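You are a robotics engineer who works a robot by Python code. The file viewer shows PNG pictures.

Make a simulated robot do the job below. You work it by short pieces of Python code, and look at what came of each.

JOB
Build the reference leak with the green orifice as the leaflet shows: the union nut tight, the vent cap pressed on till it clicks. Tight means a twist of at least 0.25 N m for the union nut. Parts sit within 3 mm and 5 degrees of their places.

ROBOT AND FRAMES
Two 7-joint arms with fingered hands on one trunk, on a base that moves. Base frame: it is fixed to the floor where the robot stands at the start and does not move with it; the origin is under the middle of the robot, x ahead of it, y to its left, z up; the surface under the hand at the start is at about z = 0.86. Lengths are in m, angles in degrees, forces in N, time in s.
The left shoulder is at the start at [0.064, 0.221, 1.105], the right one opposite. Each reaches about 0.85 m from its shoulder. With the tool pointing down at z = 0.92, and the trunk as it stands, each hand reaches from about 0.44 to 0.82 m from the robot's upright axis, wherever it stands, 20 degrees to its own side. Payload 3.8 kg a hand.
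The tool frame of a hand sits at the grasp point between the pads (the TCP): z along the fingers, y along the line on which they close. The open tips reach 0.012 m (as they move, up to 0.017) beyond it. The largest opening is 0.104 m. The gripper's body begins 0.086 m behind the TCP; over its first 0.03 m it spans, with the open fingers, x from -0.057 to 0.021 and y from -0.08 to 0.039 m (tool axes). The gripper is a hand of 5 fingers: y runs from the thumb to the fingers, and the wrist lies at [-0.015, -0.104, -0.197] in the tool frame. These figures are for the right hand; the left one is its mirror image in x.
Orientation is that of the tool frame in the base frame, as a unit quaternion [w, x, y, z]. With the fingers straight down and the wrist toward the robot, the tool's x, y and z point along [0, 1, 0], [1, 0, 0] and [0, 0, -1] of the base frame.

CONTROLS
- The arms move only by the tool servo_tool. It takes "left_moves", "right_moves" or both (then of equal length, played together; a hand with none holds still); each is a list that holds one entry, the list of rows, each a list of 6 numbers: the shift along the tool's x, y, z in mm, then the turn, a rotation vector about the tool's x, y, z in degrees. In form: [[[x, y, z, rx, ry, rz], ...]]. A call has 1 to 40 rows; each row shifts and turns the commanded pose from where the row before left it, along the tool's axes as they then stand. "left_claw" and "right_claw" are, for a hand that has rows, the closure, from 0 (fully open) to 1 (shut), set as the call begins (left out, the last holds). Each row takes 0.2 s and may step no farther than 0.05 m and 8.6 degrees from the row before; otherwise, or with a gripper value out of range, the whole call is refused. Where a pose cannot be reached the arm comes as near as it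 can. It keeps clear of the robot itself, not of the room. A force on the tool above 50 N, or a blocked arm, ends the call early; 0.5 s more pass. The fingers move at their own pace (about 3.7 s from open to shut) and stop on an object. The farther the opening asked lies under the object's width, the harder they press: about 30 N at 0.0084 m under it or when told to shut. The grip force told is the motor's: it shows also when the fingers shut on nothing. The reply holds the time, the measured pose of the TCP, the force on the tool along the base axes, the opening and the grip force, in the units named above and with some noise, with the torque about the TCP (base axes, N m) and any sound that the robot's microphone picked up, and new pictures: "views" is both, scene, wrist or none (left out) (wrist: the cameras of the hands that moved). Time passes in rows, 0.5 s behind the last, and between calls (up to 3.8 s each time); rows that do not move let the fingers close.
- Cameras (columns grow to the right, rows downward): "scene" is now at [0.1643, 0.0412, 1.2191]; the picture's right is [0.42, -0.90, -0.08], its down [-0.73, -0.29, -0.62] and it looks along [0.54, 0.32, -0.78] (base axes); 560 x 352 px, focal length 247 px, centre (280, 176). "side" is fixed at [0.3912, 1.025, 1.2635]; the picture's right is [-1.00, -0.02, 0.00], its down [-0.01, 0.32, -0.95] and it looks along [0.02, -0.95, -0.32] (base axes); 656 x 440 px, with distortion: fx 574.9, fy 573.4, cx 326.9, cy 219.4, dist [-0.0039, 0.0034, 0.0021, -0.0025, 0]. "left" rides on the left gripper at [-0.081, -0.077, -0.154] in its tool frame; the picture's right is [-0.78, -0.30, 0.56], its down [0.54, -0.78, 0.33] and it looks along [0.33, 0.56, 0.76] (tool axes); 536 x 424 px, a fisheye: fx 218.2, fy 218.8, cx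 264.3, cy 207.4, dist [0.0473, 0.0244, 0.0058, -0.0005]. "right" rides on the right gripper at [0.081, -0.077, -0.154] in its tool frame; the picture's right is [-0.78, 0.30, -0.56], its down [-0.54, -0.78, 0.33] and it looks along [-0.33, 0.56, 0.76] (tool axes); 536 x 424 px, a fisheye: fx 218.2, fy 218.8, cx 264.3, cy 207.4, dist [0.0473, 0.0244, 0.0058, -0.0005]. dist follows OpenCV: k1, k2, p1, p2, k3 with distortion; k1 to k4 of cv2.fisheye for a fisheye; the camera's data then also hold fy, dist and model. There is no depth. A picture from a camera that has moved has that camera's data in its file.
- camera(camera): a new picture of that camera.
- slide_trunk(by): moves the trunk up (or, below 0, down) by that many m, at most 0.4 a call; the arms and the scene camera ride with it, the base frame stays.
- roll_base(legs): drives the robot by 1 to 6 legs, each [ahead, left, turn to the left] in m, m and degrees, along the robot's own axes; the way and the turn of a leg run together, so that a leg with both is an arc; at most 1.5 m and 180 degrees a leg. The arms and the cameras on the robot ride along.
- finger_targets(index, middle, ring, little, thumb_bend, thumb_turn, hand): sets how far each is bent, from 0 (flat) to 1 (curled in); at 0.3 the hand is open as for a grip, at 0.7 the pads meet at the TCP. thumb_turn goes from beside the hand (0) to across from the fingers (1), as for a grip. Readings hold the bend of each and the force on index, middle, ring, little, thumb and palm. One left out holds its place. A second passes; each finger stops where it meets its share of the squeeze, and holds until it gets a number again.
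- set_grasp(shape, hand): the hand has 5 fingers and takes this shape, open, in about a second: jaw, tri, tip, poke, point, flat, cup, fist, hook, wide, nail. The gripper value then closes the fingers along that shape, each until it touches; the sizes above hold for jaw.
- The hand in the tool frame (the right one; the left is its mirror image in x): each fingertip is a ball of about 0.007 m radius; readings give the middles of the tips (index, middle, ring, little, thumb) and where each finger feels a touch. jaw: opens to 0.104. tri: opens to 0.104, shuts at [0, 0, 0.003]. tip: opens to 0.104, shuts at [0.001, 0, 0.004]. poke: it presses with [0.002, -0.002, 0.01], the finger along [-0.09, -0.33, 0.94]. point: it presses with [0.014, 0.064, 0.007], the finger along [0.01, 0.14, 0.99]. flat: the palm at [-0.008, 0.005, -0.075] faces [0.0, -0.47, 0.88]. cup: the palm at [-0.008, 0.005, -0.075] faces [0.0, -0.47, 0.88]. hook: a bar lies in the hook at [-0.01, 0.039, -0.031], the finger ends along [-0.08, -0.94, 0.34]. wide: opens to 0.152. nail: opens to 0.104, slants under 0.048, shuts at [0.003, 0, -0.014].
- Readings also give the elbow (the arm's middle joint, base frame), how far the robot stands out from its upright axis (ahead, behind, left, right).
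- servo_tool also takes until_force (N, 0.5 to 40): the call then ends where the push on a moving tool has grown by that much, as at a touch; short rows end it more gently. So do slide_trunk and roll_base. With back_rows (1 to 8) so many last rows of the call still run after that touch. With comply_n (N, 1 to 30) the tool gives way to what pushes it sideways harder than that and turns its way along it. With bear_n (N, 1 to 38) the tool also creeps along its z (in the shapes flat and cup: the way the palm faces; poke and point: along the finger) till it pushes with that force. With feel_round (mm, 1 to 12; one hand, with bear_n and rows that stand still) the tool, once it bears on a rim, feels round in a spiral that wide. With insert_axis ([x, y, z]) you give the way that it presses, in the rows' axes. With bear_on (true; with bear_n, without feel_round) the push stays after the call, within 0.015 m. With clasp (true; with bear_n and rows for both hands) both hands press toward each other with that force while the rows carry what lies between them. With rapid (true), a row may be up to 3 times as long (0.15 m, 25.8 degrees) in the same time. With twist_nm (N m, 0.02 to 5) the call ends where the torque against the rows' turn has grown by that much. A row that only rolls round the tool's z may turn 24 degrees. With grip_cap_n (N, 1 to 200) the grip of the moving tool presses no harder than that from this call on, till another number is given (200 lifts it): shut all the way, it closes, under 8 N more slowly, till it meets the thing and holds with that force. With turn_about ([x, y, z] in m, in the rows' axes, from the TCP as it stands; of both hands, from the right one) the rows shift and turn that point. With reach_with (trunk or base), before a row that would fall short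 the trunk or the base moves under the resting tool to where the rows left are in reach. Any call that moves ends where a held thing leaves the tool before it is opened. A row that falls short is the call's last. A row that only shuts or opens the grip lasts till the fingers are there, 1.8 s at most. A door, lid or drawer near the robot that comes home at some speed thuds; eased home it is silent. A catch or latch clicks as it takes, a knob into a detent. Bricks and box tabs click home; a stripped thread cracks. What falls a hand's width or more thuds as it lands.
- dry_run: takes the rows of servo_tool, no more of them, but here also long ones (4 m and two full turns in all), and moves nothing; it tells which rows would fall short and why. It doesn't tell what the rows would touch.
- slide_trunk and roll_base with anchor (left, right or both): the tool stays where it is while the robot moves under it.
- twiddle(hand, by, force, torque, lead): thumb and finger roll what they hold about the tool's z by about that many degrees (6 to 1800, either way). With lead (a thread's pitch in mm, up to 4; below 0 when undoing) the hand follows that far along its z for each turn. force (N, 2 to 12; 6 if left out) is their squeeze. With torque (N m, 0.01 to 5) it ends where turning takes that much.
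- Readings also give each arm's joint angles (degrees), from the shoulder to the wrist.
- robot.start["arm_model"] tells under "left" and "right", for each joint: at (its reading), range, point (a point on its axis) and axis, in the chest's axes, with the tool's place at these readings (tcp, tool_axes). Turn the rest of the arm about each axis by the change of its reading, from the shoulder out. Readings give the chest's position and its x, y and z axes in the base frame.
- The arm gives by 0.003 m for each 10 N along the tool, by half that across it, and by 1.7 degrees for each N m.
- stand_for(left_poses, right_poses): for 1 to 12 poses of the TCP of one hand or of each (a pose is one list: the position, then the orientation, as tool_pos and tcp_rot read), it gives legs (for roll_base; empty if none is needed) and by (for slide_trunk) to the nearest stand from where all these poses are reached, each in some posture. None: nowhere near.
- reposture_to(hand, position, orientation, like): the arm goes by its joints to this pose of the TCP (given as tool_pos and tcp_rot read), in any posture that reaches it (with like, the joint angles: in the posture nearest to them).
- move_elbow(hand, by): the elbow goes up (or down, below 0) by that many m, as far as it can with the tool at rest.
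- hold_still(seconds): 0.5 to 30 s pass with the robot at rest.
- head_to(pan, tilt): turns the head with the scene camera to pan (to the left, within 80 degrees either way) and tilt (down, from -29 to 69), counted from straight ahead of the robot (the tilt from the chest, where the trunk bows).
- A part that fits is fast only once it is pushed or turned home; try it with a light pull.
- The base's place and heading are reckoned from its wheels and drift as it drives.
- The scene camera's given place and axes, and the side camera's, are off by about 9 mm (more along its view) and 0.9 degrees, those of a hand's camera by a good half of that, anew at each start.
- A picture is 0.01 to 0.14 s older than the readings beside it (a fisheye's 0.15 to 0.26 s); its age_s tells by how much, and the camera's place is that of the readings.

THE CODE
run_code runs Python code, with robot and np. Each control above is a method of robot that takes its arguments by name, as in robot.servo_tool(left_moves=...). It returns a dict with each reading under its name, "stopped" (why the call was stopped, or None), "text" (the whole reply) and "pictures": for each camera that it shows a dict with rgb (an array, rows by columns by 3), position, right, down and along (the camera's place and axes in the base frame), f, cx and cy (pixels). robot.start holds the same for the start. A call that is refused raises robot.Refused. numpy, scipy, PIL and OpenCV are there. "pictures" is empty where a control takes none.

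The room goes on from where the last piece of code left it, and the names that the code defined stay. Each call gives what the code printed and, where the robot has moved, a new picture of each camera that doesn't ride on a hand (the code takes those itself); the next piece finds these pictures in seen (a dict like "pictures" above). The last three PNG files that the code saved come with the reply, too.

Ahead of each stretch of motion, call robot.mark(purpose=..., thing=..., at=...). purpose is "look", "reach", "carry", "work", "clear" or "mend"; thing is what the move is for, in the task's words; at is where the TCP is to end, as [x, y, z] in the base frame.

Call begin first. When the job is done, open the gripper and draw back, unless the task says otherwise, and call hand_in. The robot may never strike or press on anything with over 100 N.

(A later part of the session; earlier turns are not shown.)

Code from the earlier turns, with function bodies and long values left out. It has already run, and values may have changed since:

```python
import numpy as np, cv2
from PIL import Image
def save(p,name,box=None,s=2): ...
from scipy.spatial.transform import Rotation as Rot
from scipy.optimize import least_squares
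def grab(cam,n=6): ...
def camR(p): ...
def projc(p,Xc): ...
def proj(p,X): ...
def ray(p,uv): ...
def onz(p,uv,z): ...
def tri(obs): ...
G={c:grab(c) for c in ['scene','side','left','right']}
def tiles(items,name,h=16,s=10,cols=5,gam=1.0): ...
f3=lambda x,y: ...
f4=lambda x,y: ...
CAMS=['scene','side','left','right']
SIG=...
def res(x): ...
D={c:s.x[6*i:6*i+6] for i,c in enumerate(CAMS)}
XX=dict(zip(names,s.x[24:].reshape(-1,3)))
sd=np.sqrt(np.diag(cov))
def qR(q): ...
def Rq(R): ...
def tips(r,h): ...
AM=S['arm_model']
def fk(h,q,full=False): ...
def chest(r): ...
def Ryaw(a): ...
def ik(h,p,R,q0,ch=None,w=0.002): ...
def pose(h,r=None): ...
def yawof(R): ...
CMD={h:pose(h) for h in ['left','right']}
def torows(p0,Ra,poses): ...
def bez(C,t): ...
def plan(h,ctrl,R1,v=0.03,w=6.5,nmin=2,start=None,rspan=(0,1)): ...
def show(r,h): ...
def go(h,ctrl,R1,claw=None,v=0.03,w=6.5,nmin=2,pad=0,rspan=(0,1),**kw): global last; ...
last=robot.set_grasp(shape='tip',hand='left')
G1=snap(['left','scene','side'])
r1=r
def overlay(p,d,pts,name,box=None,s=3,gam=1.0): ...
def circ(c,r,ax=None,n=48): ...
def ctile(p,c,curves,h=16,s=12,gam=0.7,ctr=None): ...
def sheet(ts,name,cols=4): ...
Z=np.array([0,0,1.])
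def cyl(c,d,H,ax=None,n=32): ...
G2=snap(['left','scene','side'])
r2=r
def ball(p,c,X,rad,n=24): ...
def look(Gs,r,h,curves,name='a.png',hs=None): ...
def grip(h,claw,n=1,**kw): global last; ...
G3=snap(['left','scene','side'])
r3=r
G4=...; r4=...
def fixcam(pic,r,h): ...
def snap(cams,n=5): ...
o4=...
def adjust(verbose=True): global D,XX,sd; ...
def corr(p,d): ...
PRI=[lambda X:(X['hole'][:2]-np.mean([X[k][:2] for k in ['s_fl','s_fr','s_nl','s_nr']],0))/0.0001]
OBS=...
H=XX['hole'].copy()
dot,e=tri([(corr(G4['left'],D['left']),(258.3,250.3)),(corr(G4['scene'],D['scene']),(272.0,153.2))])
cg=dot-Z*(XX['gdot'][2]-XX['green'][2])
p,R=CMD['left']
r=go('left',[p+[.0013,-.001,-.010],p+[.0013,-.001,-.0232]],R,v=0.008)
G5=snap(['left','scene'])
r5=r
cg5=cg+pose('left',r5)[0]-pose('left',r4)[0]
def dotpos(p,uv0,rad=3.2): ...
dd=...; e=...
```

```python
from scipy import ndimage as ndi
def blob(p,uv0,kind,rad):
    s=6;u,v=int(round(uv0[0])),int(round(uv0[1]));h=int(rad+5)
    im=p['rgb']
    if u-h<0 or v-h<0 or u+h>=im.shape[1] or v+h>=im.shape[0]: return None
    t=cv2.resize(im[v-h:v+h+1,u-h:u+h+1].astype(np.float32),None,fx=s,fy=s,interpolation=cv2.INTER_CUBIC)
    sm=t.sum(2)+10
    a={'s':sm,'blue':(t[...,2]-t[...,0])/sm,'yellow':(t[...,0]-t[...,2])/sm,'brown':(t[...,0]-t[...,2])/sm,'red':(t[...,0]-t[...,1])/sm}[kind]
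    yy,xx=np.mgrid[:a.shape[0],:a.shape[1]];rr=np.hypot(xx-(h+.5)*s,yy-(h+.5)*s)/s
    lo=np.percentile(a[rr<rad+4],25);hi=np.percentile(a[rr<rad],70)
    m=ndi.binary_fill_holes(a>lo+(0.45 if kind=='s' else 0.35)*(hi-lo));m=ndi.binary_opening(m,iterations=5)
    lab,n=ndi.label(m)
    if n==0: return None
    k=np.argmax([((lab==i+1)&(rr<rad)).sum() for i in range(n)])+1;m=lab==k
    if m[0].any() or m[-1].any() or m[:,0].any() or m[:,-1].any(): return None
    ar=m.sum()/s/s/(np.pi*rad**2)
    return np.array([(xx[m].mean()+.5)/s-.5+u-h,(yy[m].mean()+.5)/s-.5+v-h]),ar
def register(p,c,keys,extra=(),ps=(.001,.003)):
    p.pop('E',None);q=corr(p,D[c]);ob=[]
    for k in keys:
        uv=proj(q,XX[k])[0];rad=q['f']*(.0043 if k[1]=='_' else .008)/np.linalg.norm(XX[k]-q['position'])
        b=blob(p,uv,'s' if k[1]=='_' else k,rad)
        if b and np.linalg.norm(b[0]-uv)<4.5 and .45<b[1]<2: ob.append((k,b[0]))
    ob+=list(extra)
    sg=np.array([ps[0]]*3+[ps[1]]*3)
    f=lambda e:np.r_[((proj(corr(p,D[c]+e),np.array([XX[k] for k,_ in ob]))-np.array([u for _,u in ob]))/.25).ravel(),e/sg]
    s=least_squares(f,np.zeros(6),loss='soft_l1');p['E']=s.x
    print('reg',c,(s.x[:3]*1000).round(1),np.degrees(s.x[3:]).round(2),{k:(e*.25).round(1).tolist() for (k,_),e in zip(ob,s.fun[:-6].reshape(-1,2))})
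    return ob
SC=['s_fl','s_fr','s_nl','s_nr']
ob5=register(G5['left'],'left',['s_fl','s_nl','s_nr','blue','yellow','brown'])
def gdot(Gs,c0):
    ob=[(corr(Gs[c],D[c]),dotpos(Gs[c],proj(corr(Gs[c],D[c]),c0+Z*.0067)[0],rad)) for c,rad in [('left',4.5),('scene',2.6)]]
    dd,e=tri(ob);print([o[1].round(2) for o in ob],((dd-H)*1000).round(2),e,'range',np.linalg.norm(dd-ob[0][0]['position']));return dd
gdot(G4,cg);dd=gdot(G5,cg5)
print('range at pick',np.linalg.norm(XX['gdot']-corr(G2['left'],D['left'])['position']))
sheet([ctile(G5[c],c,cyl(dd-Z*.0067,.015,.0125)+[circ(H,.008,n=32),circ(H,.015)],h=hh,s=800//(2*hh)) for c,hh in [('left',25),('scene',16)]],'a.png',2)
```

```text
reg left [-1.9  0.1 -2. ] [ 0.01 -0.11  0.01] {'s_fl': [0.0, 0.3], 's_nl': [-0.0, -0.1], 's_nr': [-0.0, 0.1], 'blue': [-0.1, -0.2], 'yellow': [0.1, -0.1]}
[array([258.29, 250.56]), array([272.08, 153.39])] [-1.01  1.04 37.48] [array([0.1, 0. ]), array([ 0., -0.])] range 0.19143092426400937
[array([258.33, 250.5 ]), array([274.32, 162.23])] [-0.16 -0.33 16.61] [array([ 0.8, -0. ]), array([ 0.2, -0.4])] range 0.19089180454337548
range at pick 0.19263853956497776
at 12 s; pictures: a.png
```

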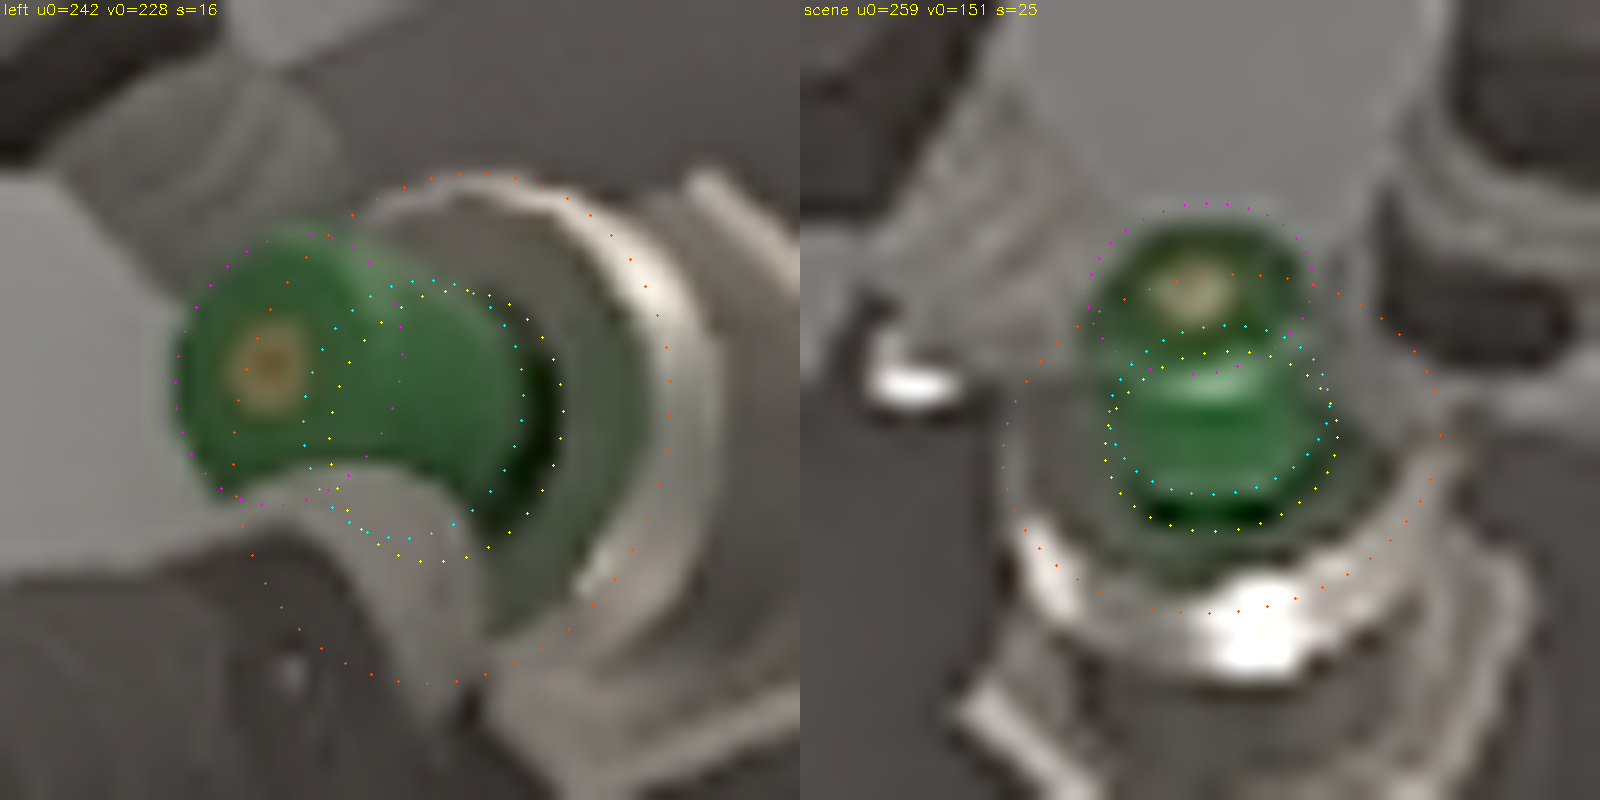

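```python
rr=robot.camera(camera='left');print({k:v for k,v in rr.items() if k!='pictures'})
G6=snap(['left','scene'])
print(G6['left']['orig'],G5['left']['orig'],G6['left']['age_s'])
print(np.abs(G6['left']['rgb'].astype(float)-G5['left']['rgb']).mean())
ob6=register(G6['left'],'left',['s_fl','s_nl','s_nr','blue','yellow','brown'])
print(ob5,ob6)
dd=gdot(G6,cg5)
sheet([ctile(G6[c],c,cyl(dd-Z*.0067,.015,.0125)+[circ(H,.008,n=32),circ(H,.015)],h=hh,s=800//(2*hh)) for c,hh in [('left',25),('scene',16)]],'a.png',2)
```

```text
{'stopped': None, 'text': 'taken', 'taken': ''}
{'position': array([0.2863, 0.2393, 1.08  ]), 'right': array([-0.8183,  0.1525, -0.5543]), 'down': array([ 0.3868,  0.8593, -0.3345]), 'along': array([ 0.4252, -0.4881, -0.7622])} {'position': array([0.2863, 0.2393, 1.08  ]), 'right': array([-0.8183,  0.1525, -0.5543]), 'down': array([ 0.3868,  0.8593, -0.3345]), 'along': array([ 0.4252, -0.4881, -0.7622])} 0.191
6.203503414531118
reg left [-1.9  0.1 -2. ] [ 0.01 -0.11  0.01] {'s_fl': [0.0, 0.3], 's_nl': [-0.0, -0.1], 's_nr': [-0.0, 0.1], 'blue': [-0.1, -0.2], 'yellow': [0.1, -0.1]}
[('s_fl', array([274.3487454 , 304.92207441])), ('s_nl', array([327.29809791, 286.71211413])), ('s_nr', array([302.60635093, 215.31869125])), ('blue', array([283.8291038 , 181.44246848])), ('yellow', array([230.21702557, 138.79559219]))] [('s_fl', array([274.35200777, 304.92389896])), ('s_nl', array([327.29567383, 286.70596016])), ('s_nr', array([302.60568373, 215.32041577])), ('blue', array([283.82780604, 181.43844975])), ('yellow', array([230.20276836, 138.77881356]))]
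[array([258.31, 250.51]), array([274.31, 162.24])] [-0.15 -0.32 16.6 ] [array([ 0.8, -0. ]), array([ 0.2, -0.4])] range 0.19088386448370342
at 12 s; pictures: a.png
```

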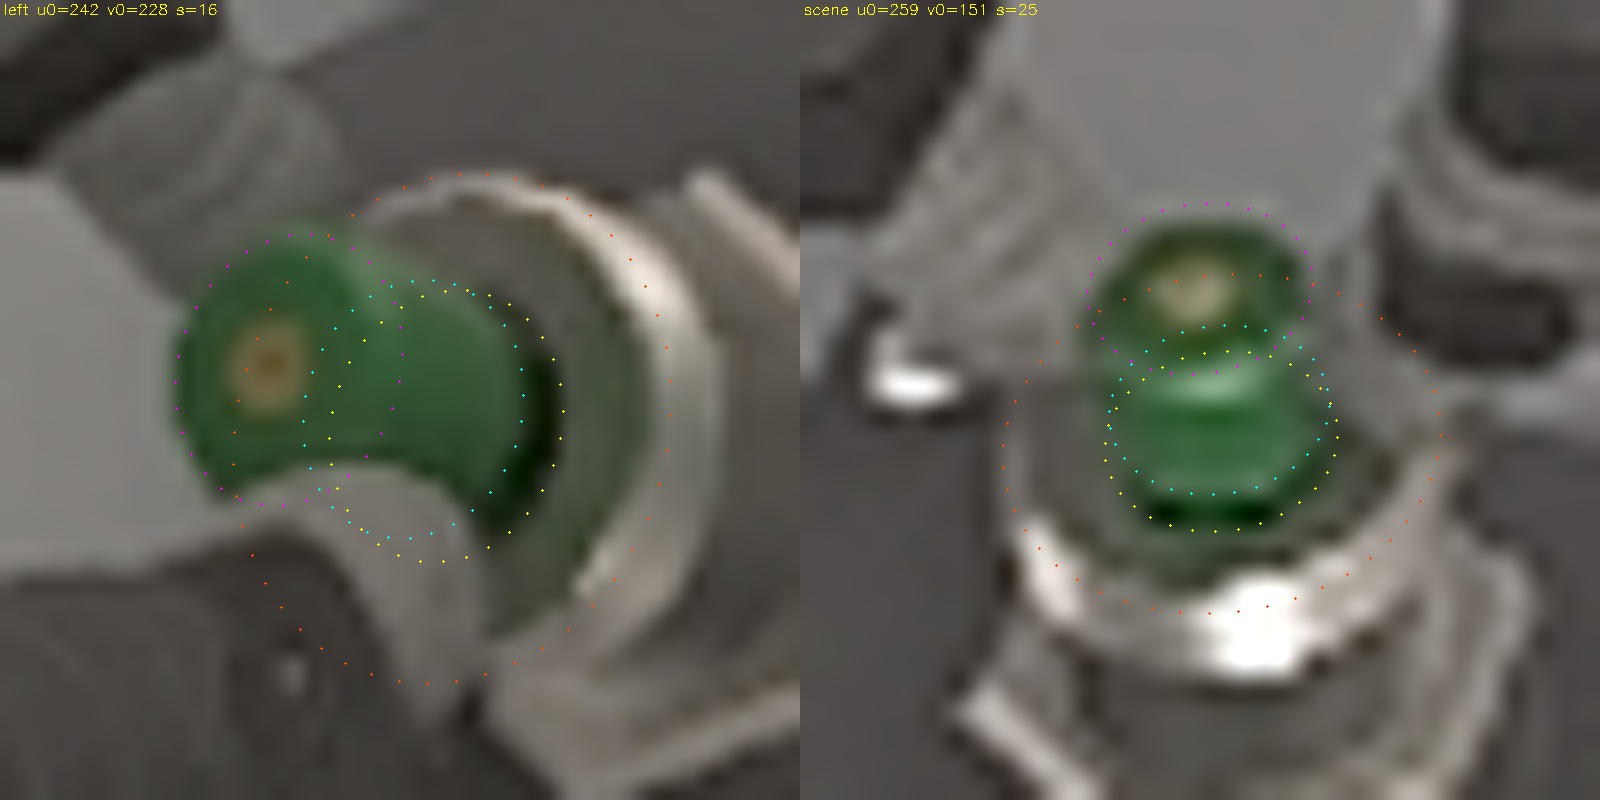

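```python
def rest(h,s=0.5):
    global last
    last=robot.hold_still(seconds=s);show(last,h);return last
r6=rest('left')
G6=snap(['left','scene'])
print(G6['left']['orig']['position'],G6['left']['position'])
ob6=register(G6['left'],'left',['s_fl','s_nl','s_nr','blue','yellow','brown'])
dd=gdot(G6,cg5)
sheet([ctile(G6[c],c,cyl(dd-Z*.0067,.015,.0125)+[circ(H,.008,n=32),circ(H,.015)],h=hh,s=800//(2*hh)) for c,hh in [('left',25),('scene',16)]],'a.png',2)
```

```text
t 12.2 stopped None | pos [0.3786 0.176  0.924 ] yaw -79.9 z-axis [-0.004 -0.002 -1.   ] 
 F [0.2, 0.8, -1.0] T [-0.03, -0.01, 0.0] w 0.0127 gf 8.3 ff [6.5, 0.1, 0.1, 0.1, 6.4, 0.1] 
 tips [[-0.0011, 0.0113, 0.004], [0.0082, -0.0016, -0.059], [0.0249, -0.0046, -0.0648], [0.0368, -0.006, -0.0712], [-0.0001, -0.0148, 0.0028]] bend [0.66, 1.0, 1.0, 1.0, 0.64, 1.0] 
 q [-10.9, 111.0, 19.8, 129.9, 130.9, -46.6, -48.3] chest [0.0244, -0.0, 1.1112] base [0.0017, 0.0, -0.1]
 extra {'left_mean force': [-0.15, 0.06, -0.14], 'left_touch': [[-0.0015, 0.006, 0.004], None, None, None, [-0.0012, -0.0105, 0.0034]], 'right_mean force': [0.07, -0.23, -0.22]}
[0.2861 0.2393 1.0802] [0.28603187 0.23747592 1.07911   ]
reg left [-0.9  0.3 -0.1] [-0.09 -0.06  0.01] {'s_fl': [0.0, 0.4], 's_nl': [-0.1, -0.1], 's_nr': [-0.0, -0.1], 'blue': [-0.0, 0.1], 'yellow': [0.1, -0.1]}
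[array([258.32, 250.5 ]), array([274.31, 162.18])] [-0.49 -0.15 16.18] [array([ 0.1, -0. ]), array([ 0., -0.])] range 0.18928248660644215
at 12 s; pictures: scene, side, a.png
```

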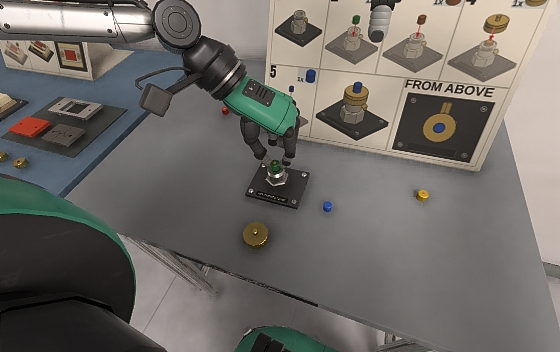

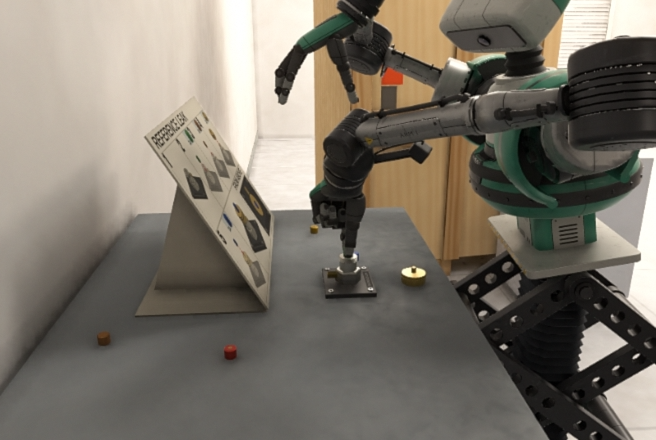

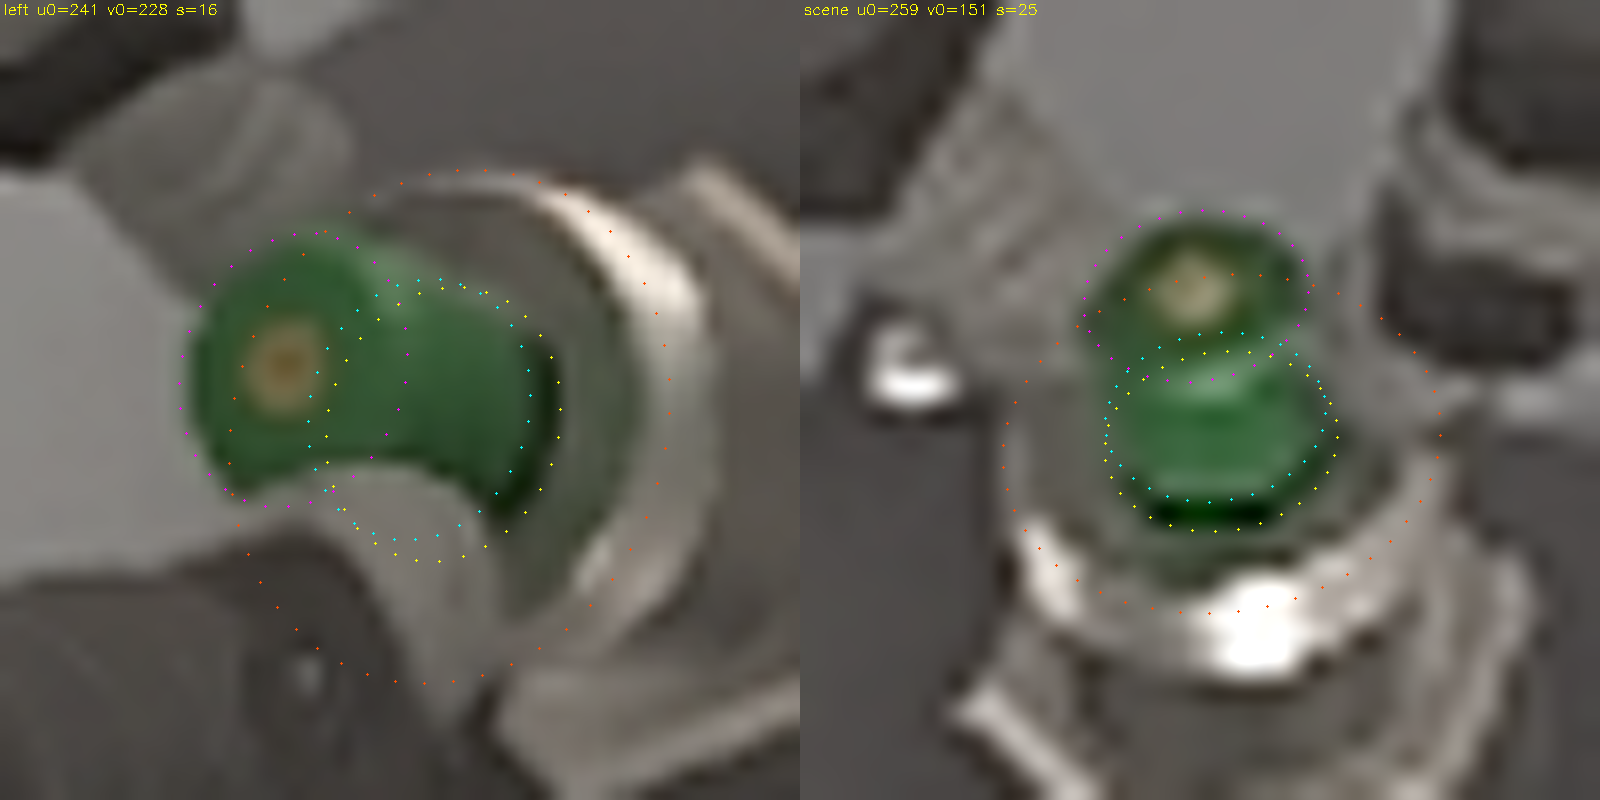

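```python
def steps(h,deltas,**kw):
    global last
    p,R=CMD[h];rows=[[float(v) for v in np.r_[R.T@np.array(d,float),0,0,0]] for d in deltas]
    last=robot.servo_tool(**{h+'_moves':[rows]},**kw)
    CMD[h]=(p+np.sum(deltas,0)/1000,R) if not last['stopped'] and 'bear_n' not in kw and 'comply_n' not in kw else (pose(h)[0],R)
    show(last,h);return last
r7=steps('left',[[.2,.3,-1]]+[[0,0,-.8]]*7+[[0,0,0]]*2,until_force=2.5)
G7=snap(['left','scene'])
register(G7['left'],'left',['s_fl','s_nl','s_nr','blue','yellow'])
dd=gdot(G7,dd-Z*.0067+pose('left',r7)[0]-pose('left',r6)[0])
sheet([ctile(G7[c],c,cyl(dd-Z*.0067,.015,.0125)+[circ(H,.008,n=32),circ(H,.015)],h=hh,s=800//(2*hh)) for c,hh in [('left',25),('scene',16)]],'a.png',2)
```

```text
t 14.4 stopped stopped in row 8 (left hand): the force on the tool changed by as much as was asked; the commanded pose now lies on the row's line, as far along as the tool got | pos [0.3793 0.1763 0.9208] yaw -79.8 z-axis [-0.002 -0.002 -1.   ] 
 F [0.5, -0.1, 1.3] T [-0.02, -0.03, 0.0] w 0.0126 gf 8.0 ff [8.4, 0.0, 0.1, 0.0, 6.5, 0.1] 
 tips [[-0.0011, 0.0113, 0.004], [0.0082, -0.0016, -0.059], [0.0249, -0.0046, -0.0648], [0.0368, -0.006, -0.0712], [0.0003, -0.0142, 0.0019]] bend [0.66, 1.0, 1.0, 1.0, 0.64, 1.0] 
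 q [-11.7, 111.0, 19.7, 129.8, 130.6, -46.0, -48.6] chest [0.0242, -0.0001, 1.1112] base [0.0017, 0.0, -0.1]
 extra {'left_touch': [[-0.0007, 0.0068, 0.0051], None, None, None, [-0.0008, -0.0087, 0.0034]], "left joints allow a turn about the tool's z of": [160.0, -30.0], 'stopped in row 8 (left hand)': "the force on the tool changed by as much as was asked; the commanded pose now lies on the row's line, as far along as the tool got"}
reg left [0.  0.7 0.8] [0.02 0.01 0.04] {'s_fl': [0.2, 0.1], 's_nl': [-0.3, -0.2], 's_nr': [0.1, 0.3], 'blue': [-0.1, 0.0], 'yellow': [0.1, -0.2]}
[array([258.1 , 250.57]), array([274.92, 163.58])] [ 0.38 -0.32 11.3 ] [array([-0.1,  0. ]), array([-0.,  0.])] range 0.18999808879371083
at 14 s; pictures: scene, side, a.png
```

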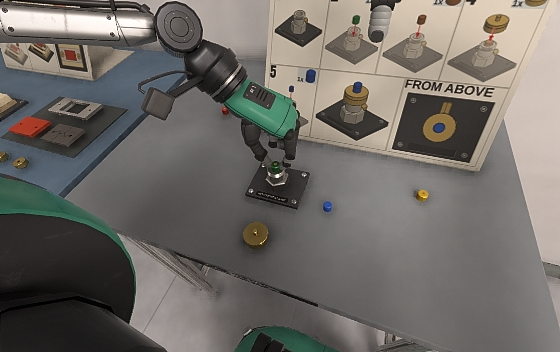

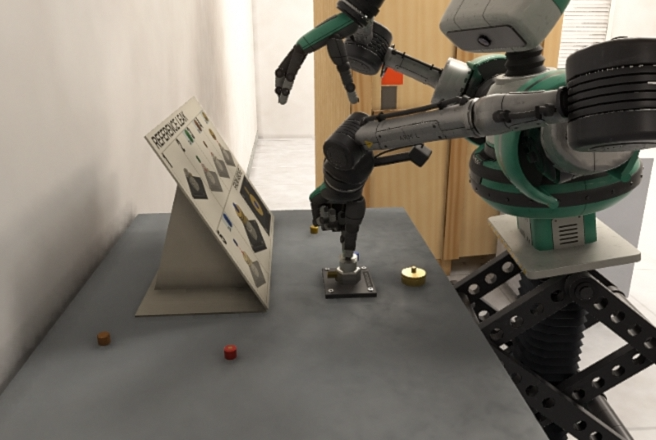

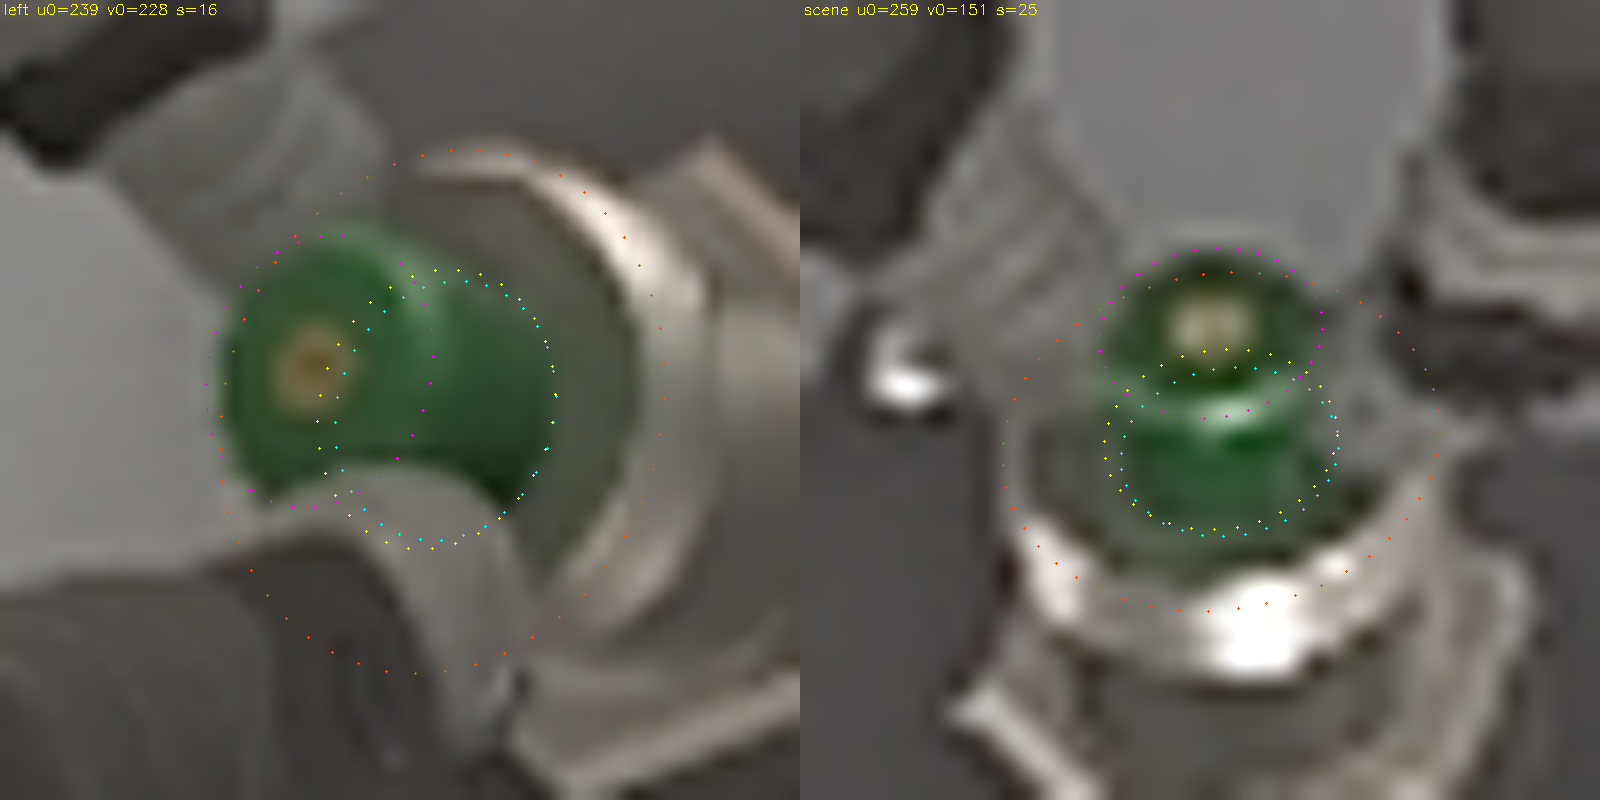

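```python
robot.mark(purpose='clear',thing='green orifice',at=[0.379,0.176,0.921])
r8=grip('left',0.74,n=4)
G8=snap(['left','scene','side'])
sheet([ctile(G8[c],c,[circ(H,.008,n=32),circ(H,.015)],h=hh,s=800//(2*hh),gam=.55) for c,hh in [('left',25),('scene',16)]],'a.png',2)
```

```text
t 16.2 stopped None | pos [0.3795 0.1765 0.9203] yaw -79.9 z-axis [-0.004 -0.002 -1.   ] 
 F [-0.2, 0.1, -0.5] T [0.0, 0.0, 0.01] w 0.0286 gf 0.0 ff [0.0, 0.1, 0.1, 0.0, 0.0, 0.1] 
 tips [[-0.0005, 0.0207, 0.0038], [0.0084, -0.0032, -0.0471], [0.0254, -0.0074, -0.056], [0.0357, -0.0086, -0.0621], [0.0001, -0.0214, 0.0023]] bend [0.59, 0.93, 0.96, 0.96, 0.59, 1.0] 
 q [-11.8, 111.1, 19.7, 129.8, 130.6, -46.0, -48.6] chest [0.0243, -0.0, 1.1112] base [0.0017, 0.0, -0.1]
 extra {'left_mean force': [0.0, -0.13, 0.73], 'right_mean force': [-0.08, -0.07, 0.2], "left joints allow a turn about the tool's z of": [160.0, -30.0]}
at 16 s; pictures: scene, side, a.png
```

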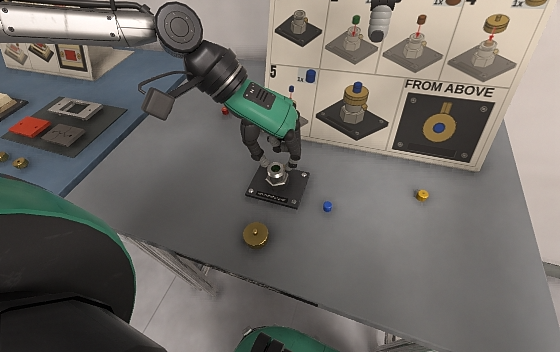

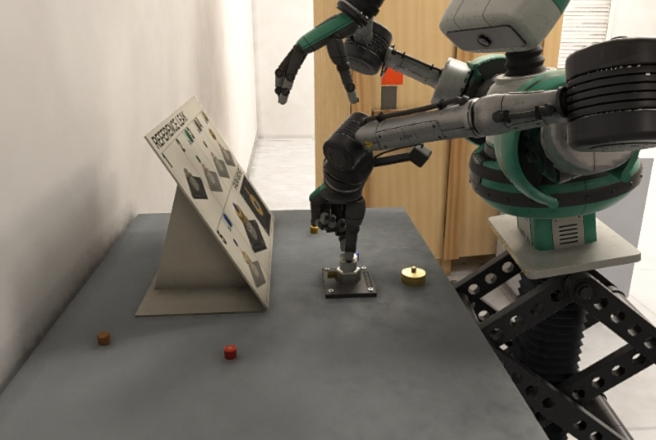

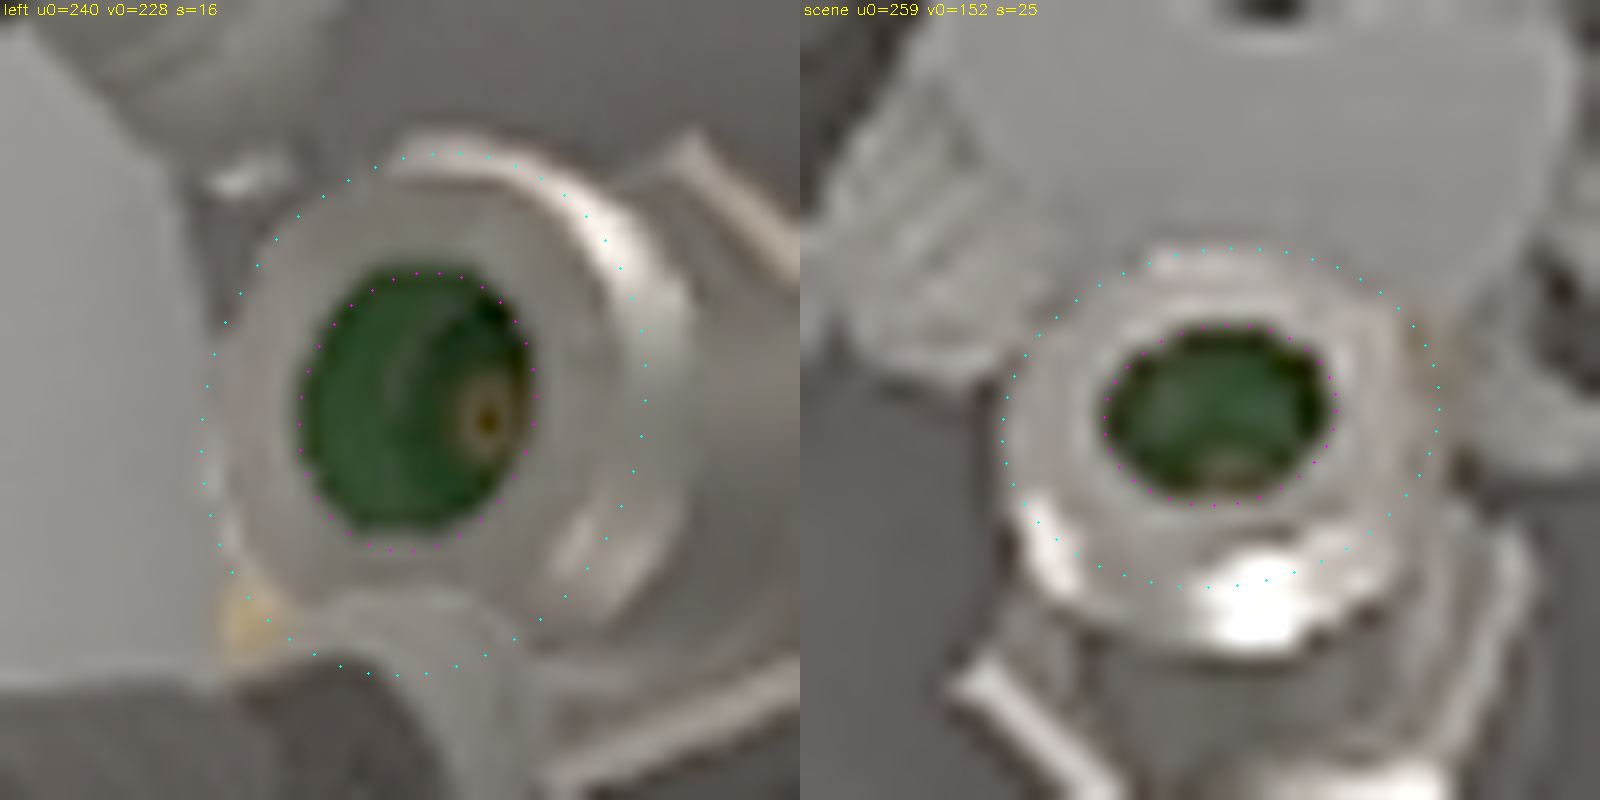

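```python
register(G8['left'],'left',['s_fl','s_nl','s_nr','blue','yellow'],extra=[('hole',(240+416/16-.5,228+398/16-.5))])
d8,e=tri([(corr(G8['left'],D['left']),(269.9,253.75)),(corr(G8['scene'],D['scene']),(259+435/25-.5,152+480/25-.5))]);print((d8-H)*1000,e)
a=cv2.resize(G8['scene']['rgb'][0:90,320:530],None,fx=8,fy=8,interpolation=cv2.INTER_LANCZOS4)
b=cv2.resize(G['scene']['rgb'][65:155,260:470],None,fx=8,fy=8,interpolation=cv2.INTER_LANCZOS4)
Image.fromarray(np.vstack([a,b])).save('a.png')
B=XX['brown'].copy()
# clearance of hand, wrist and hand camera to the leaflet and its stand
bl,br,tl=XX['l_bl'],XX['l_br'],XX['l_tl']
LP=np.array([bl+(br-bl)*a+(tl-bl)*b for a in np.linspace(0,1,43) for b in np.linspace(0,1,31)]+[bl+(br-bl)*a+(np.array([.688,.291,.863])-bl)*b for a in np.linspace(0,1,43) for b in np.linspace(0,1,20)])
from scipy.spatial import cKDTree
LT=cKDTree(LP)
def clear(h,p,R):
    m=1 if h=='right' else -1
    sp={'cam':([m*.088,-.085,-.165],.04),'wrist':([-m*.015,-.104,-.197],.05),'knuckle':([m*.005,.03,-.075],.02),'knuckle4':([-m*.04,.03,-.075],.02),'palm':([-m*.015,-.03,-.11],.045),'index':([0,.024,.004],.008),'thumb':([0,-.024,.003],.009)}
    return {k:round(float(LT.query(p+R@np.array(c))[0]-r),3) for k,(c,r) in sp.items()}
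for a in [0,-15,-25,-35,-45]:
    q,e,mg,el=ik('left',[B[0],B[1],.874],Ryaw(a),np.array(last['left_joint angles']))
    print(a,clear('left',np.array([B[0],B[1],.874]),Ryaw(a)),q.round(0),round(e,4))
```

```text
reg left [-0.1  0.9  0.9] [ 0.01 -0.01 -0.06] {'s_fl': [0.3, 0.1], 's_nl': [-0.1, -0.3], 's_nr': [-0.1, 0.1], 'blue': [-0.1, -0.0], 'yellow': [0.1, -0.1], 'hole': [0.0, 0.1]}
[ 0.13049145 -0.1594541  -7.41825465] [array([-0.2,  0. ]), array([-0. ,  0.1])]
0 {'cam': -0.02, 'wrist': 0.044, 'knuckle': 0.098, 'knuckle4': 0.128, 'palm': 0.09, 'index': 0.075, 'thumb': 0.064} [ 75.  44. -49.  63.  56. -64.  11.] 0.0
-15 {'cam': -0.023, 'wrist': 0.069, 'knuckle': 0.093, 'knuckle4': 0.125, 'palm': 0.098, 'index': 0.069, 'thumb': 0.07} [ 78.  43. -50.  56.  70. -63. -11.] 0.0
-25 {'cam': -0.004, 'wrist': 0.085, 'knuckle': 0.09, 'knuckle4': 0.122, 'palm': 0.103, 'index': 0.065, 'thumb': 0.074} [-65. 138.  51.  49. 139. -43. -36.] 0.0001
-35 {'cam': 0.017, 'wrist': 0.1, 'knuckle': 0.087, 'knuckle4': 0.118, 'palm': 0.108, 'index': 0.061, 'thumb': 0.077} [-66. 144.  42.  40. 160. -50. -56.] 0.0003
-45 {'cam': 0.039, 'wrist': 0.113, 'knuckle': 0.084, 'knuckle4': 0.114, 'palm': 0.113, 'index': 0.056, 'thumb': 0.08} [-66. 144.  41.  38. 164. -54. -67.] 0.011
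at 16 s; pictures: a.png
```

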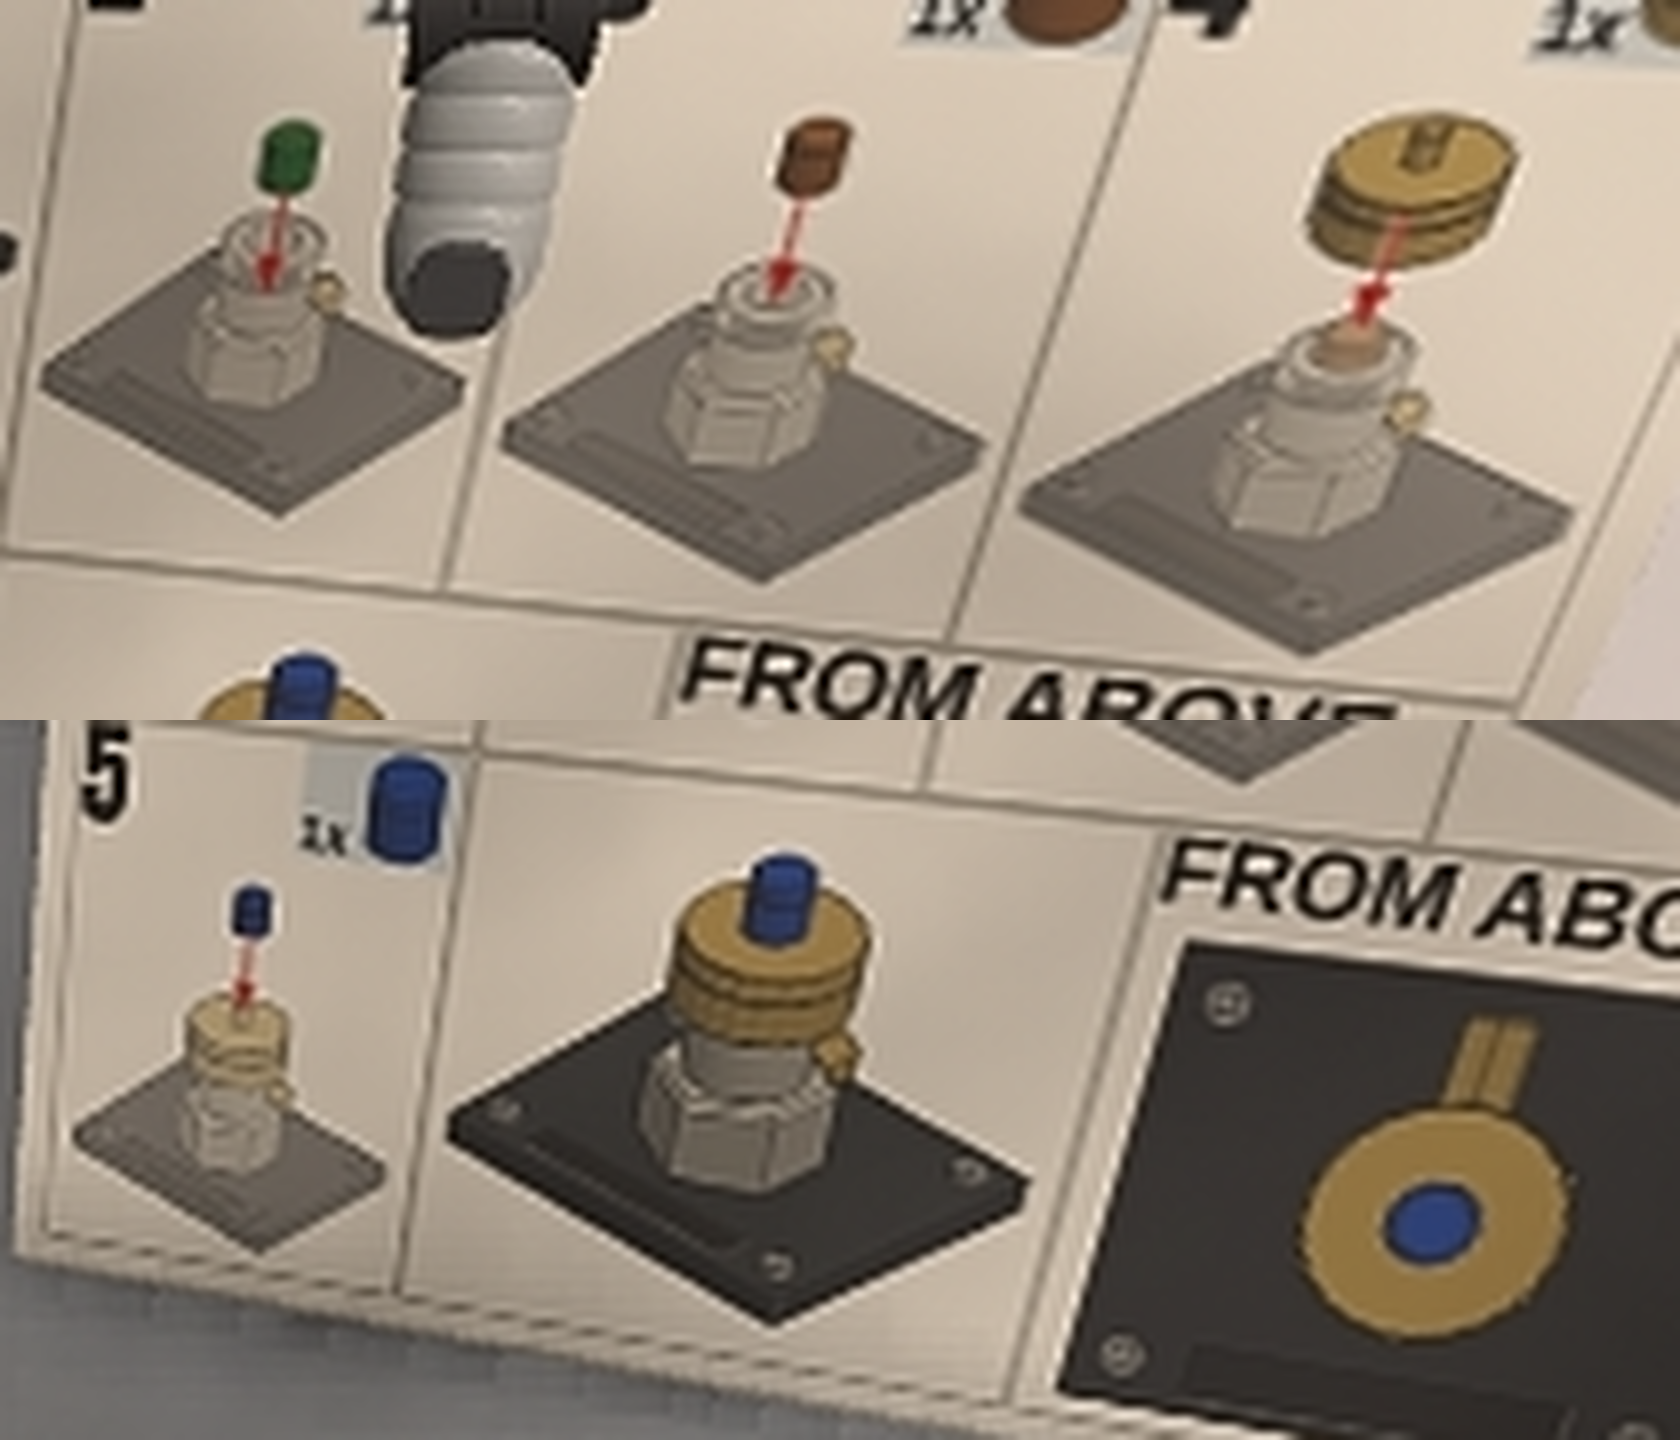

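```python
def minclear(h,poses):
    cs=[clear(h,p,R) for p,R in poses];return {k:min(c[k] for c in cs) for k in cs[0]}
p0=CMD['left'][0]
ctrlB=[[p0[0],p0[1],1.0],[.39,.30,1.0],[.45,.42,.98],[.68,.385,.98],[B[0],B[1],.95],[B[0],B[1],.905]]
for a in [-40,-45,-50]:
    rows,poses=plan('left',ctrlB,Ryaw(a),v=0.035,rspan=(.1,.8))
    rows2,poses2=plan('left',[[B[0],B[1],.874]],Ryaw(a),v=0.012,start=poses[-1])
    print(a,len(rows),minclear('left',poses+poses2));print(robot.dry_run(left_moves=[rows+rows2])['text'])
```

```text
-40 19 {'cam': 0.028, 'wrist': 0.104, 'knuckle': 0.042, 'knuckle4': 0.057, 'palm': 0.076, 'index': 0.053, 'thumb': 0.079}
left hand would fall short: row 22 (row 22: joint 1, 2, 5 at its end (1 is at the shoulder); short by 0.008 m and 0.0 degrees; another posture of the arm reaches the last pose; with reach_with the robot looks for a place from which the rows are in reach)
left fingertips at the last pose, as now bent (base frame): [[0.72, 0.35, 0.87], [0.707, 0.373, 0.921], [0.715, 0.387, 0.93], [0.72, 0.397, 0.936], [0.687, 0.378, 0.871]]
-45 19 {'cam': 0.039, 'wrist': 0.11, 'knuckle': 0.041, 'knuckle4': 0.055, 'palm': 0.077, 'index': 0.053, 'thumb': 0.08}
left hand would fall short: row 18, 21, 22 (row 18: joint 1, 2 at its end (1 is at the shoulder); short by 0.012 m and 0.0 degrees; another posture of the arm reaches the last pose; with reach_with the robot looks for a place from which the rows are in reach)
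left fingertips at the last pose, as now bent (base frame): [[0.719, 0.349, 0.87], [0.708, 0.373, 0.921], [0.717, 0.386, 0.93], [0.723, 0.395, 0.936], [0.689, 0.379, 0.871]]
-50 19 {'cam': 0.049, 'wrist': 0.116, 'knuckle': 0.04, 'knuckle4': 0.052, 'palm': 0.078, 'index': 0.053, 'thumb': 0.082}
left hand would fall short: row 17, 20, 21 (row 17: joint 1, 2 at its end (1 is at the shoulder); short by 0.019 m and 0.0 degrees; the last pose is in reach with the trunk moved by -0.05 m; with reach_with the robot looks for a place from which the rows are in reach)
left fingertips at the last pose, as now bent (base frame): [[0.718, 0.347, 0.87], [0.708, 0.372, 0.921], [0.719, 0.385, 0.93], [0.726, 0.394, 0.936], [0.69, 0.38, 0.871]]
at 16 s; pictures: scene, side
```

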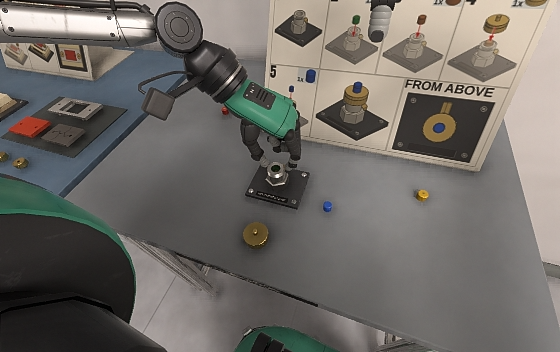

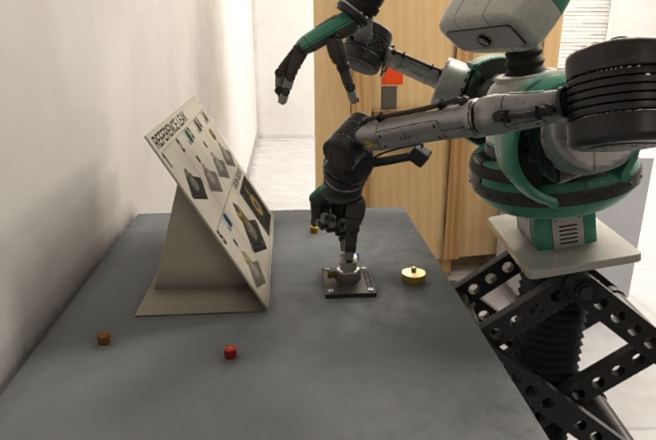

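```python
cp,cR=chest(last)
def fkw(h,q):
    T,RT,pts=fk(h,q,True);return cp+cR@T,cR@RT,cp+pts@cR.T
def iknear(h,p,R,q0,w=2e-5):
    rg=np.array(AM[h]['range']);q0=np.array(q0,float)
    def f(q):
        T,RT,_=fkw(h,q);return np.r_[T-p,0.2*Rot.from_matrix(RT@R.T).as_rotvec(),w*(q-q0)]
    s=least_squares(f,np.clip(q0,rg[:,0]+.01,rg[:,1]-.01),bounds=(rg[:,0],rg[:,1]),x_scale=30);return s.x,np.linalg.norm(s.fun[:6])
for a in [-40,-45]:
    q,e,mg,el=ik('left',[B[0],B[1],.874],Ryaw(a),np.array([82,39,-50,43,81,-67,-36.]));print(a,q.round(),e,el)
qa,_=iknear('left',np.array([.38,.185,.97]),Ryaw(-80),last['left_joint angles']);print(qa.round())
for W,a in [([.50,.39,.98],-50),([.60,.385,.96],-45),([B[0],B[1]+.005,.93],-43)]:
    qb,e,mg,el=ik('left',W,Ryaw(a),np.array([70,55,-50,80,81,-67,-36.]));print(W,qb.round(),e,el)
    P_=[fkw('left',qa+(qb-qa)*t) for t in np.linspace(0,1,11)]
    for T,RT,pts in P_[::2]: print('   ',T.round(3),round(yawof(RT)),RT[:,2].round(2),pts[3].round(2))
    print(minclear('left',[x[:2] for x in P_]))
for ctrl,rs in [([[p0[0],p0[1],1.0],[.36,.30,.98],[.30,.55,.93],[.60,.42,.95],[B[0],B[1],.95],[B[0],B[1],.905]],(.1,.8)),([[p0[0],p0[1],1.0],[.36,.30,.98],[.36,.46,.93],[.60,.42,.95],[B[0],B[1],.95],[B[0],B[1],.905]],(.05,.35)),([[p0[0],p0[1],1.0],[.33,.30,.98],[.33,.46,.93],[.60,.42,.95],[B[0],B[1],.95],[B[0],B[1],.905]],(.5,.9))]:
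    rows,poses=plan('left',ctrl,Ryaw(-43),v=0.035,rspan=rs)
    rows2,poses2=plan('left',[[B[0],B[1],.874]],Ryaw(-43),v=0.012,start=poses[-1])
    print(len(rows),minclear('left',poses+poses2));print(robot.dry_run(left_moves=[rows+rows2])['text'].split('\n')[0])
```

```text
-40 [ 85.  34. -47.  32.  83. -72. -52.] 1.8988741659002762e-05 [0.31335823 0.36690109 1.05529665]
-45 [ 89.  29. -42.  20.  80. -75. -63.] 0.00013980825443617103 [0.32797193 0.34391995 1.07192298]
[ -5. 109.  22. 128. 134. -55. -47.]
[0.5, 0.39, 0.98] [ 71.  82. -45.  94. 110. -77. -39.] 6.002644055477164e-06 [0.12774684 0.50703237 1.09099446]
    [0.38  0.185 0.97 ] -80 [ 0.  0. -1.] [0.12 0.49 1.2 ]
    [0.418 0.251 0.987] -70 [ 0.05  0.01 -1.  ] [0.09 0.5  1.18]
    [0.442 0.307 0.994] -62 [ 0.07 -0.   -1.  ] [0.08 0.51 1.15]
    [0.461 0.349 0.992] -56 [ 0.07 -0.02 -1.  ] [0.09 0.51 1.12]
    [0.479 0.375 0.985] -52 [ 0.04 -0.02 -1.  ] [0.1  0.51 1.1 ]
    [0.5  0.39 0.98] -50 [ 0.  0. -1.] [0.13 0.51 1.09]
{'cam': 0.228, 'wrist': 0.204, 'knuckle': 0.093, 'knuckle4': 0.092, 'palm': 0.136, 'index': 0.087, 'thumb': 0.12}
[0.6, 0.385, 0.96] [ 86.  63. -58.  72. 101. -76. -40.] 5.524373778717133e-06 [0.21698236 0.46978314 1.07866661]
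    [0.38  0.185 0.97 ] -80 [ 0.  0. -1.] [0.12 0.49 1.2 ]
    [0.443 0.275 0.992] -65 [ 0.09 -0.04 -1.  ] [0.09 0.51 1.16]
    [0.483 0.346 0.99 ] -54 [ 0.13 -0.08 -0.99] [0.09 0.51 1.11]
    [0.519 0.382 0.971] -48 [ 0.11 -0.12 -0.99] [0.12 0.51 1.08]
    [0.559 0.388 0.955] -46 [ 0.06 -0.1  -0.99] [0.17 0.49 1.06]
    [0.6   0.385 0.96 ] -45 [ 0.  0. -1.] [0.22 0.47 1.08]
{'cam': 0.136, 'wrist': 0.163, 'knuckle': 0.059, 'knuckle4': 0.081, 'palm': 0.089, 'index': 0.069, 'thumb': 0.105}
[np.float64(0.7040992313723727), np.float64(0.36780503220260635), 0.93] [ 94.  32. -49.  24.  84. -78. -57.] 7.014264774821903e-05 [0.32440545 0.35477926 1.09364554]
    [0.38  0.185 0.97 ] -80 [ 0.  0. -1.] [0.12 0.49 1.2 ]
    [0.492 0.331 1.016] -59 [ 0.23 -0.07 -0.97] [0.09 0.51 1.13]
    [0.551 0.441 0.992] -44 [ 0.3  -0.14 -0.94] [0.12 0.51 1.06]
    [0.608 0.463 0.932] -37 [ 0.24 -0.2  -0.95] [0.18 0.48 1.02]
    [0.666 0.417 0.9  ] -38 [ 0.11 -0.18 -0.98] [0.26 0.42 1.03]
    [0.704 0.368 0.93 ] -43 [ 0.  0. -1.] [0.32 0.35 1.09]
{'cam': 0.046, 'wrist': 0.112, 'knuckle': 0.105, 'knuckle4': 0.085, 'palm': 0.096, 'index': 0.066, 'thumb': 0.102}
22 {'cam': 0.034, 'wrist': 0.108, 'knuckle': 0.082, 'knuckle4': 0.115, 'palm': 0.091, 'index': 0.057, 'thumb': 0.08}
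every row is in reach
26 {'cam': 0.034, 'wrist': 0.108, 'knuckle': 0.068, 'knuckle4': 0.099, 'palm': 0.088, 'index': 0.057, 'thumb': 0.08}
left hand would fall short: row 27, 28, 29 (row 27: joint 1, 2, 5 at its end (1 is at the shoulder); short by 0.006 m and 0.0 degrees; another posture of the arm reaches the last pose; with reach_with the robot looks for a place from which the rows are in reach)
21 {'cam': 0.034, 'wrist': 0.108, 'knuckle': 0.063, 'knuckle4': 0.079, 'palm': 0.088, 'index': 0.057, 'thumb': 0.08}
every row is in reach
at 16 s; pictures: scene, side
```

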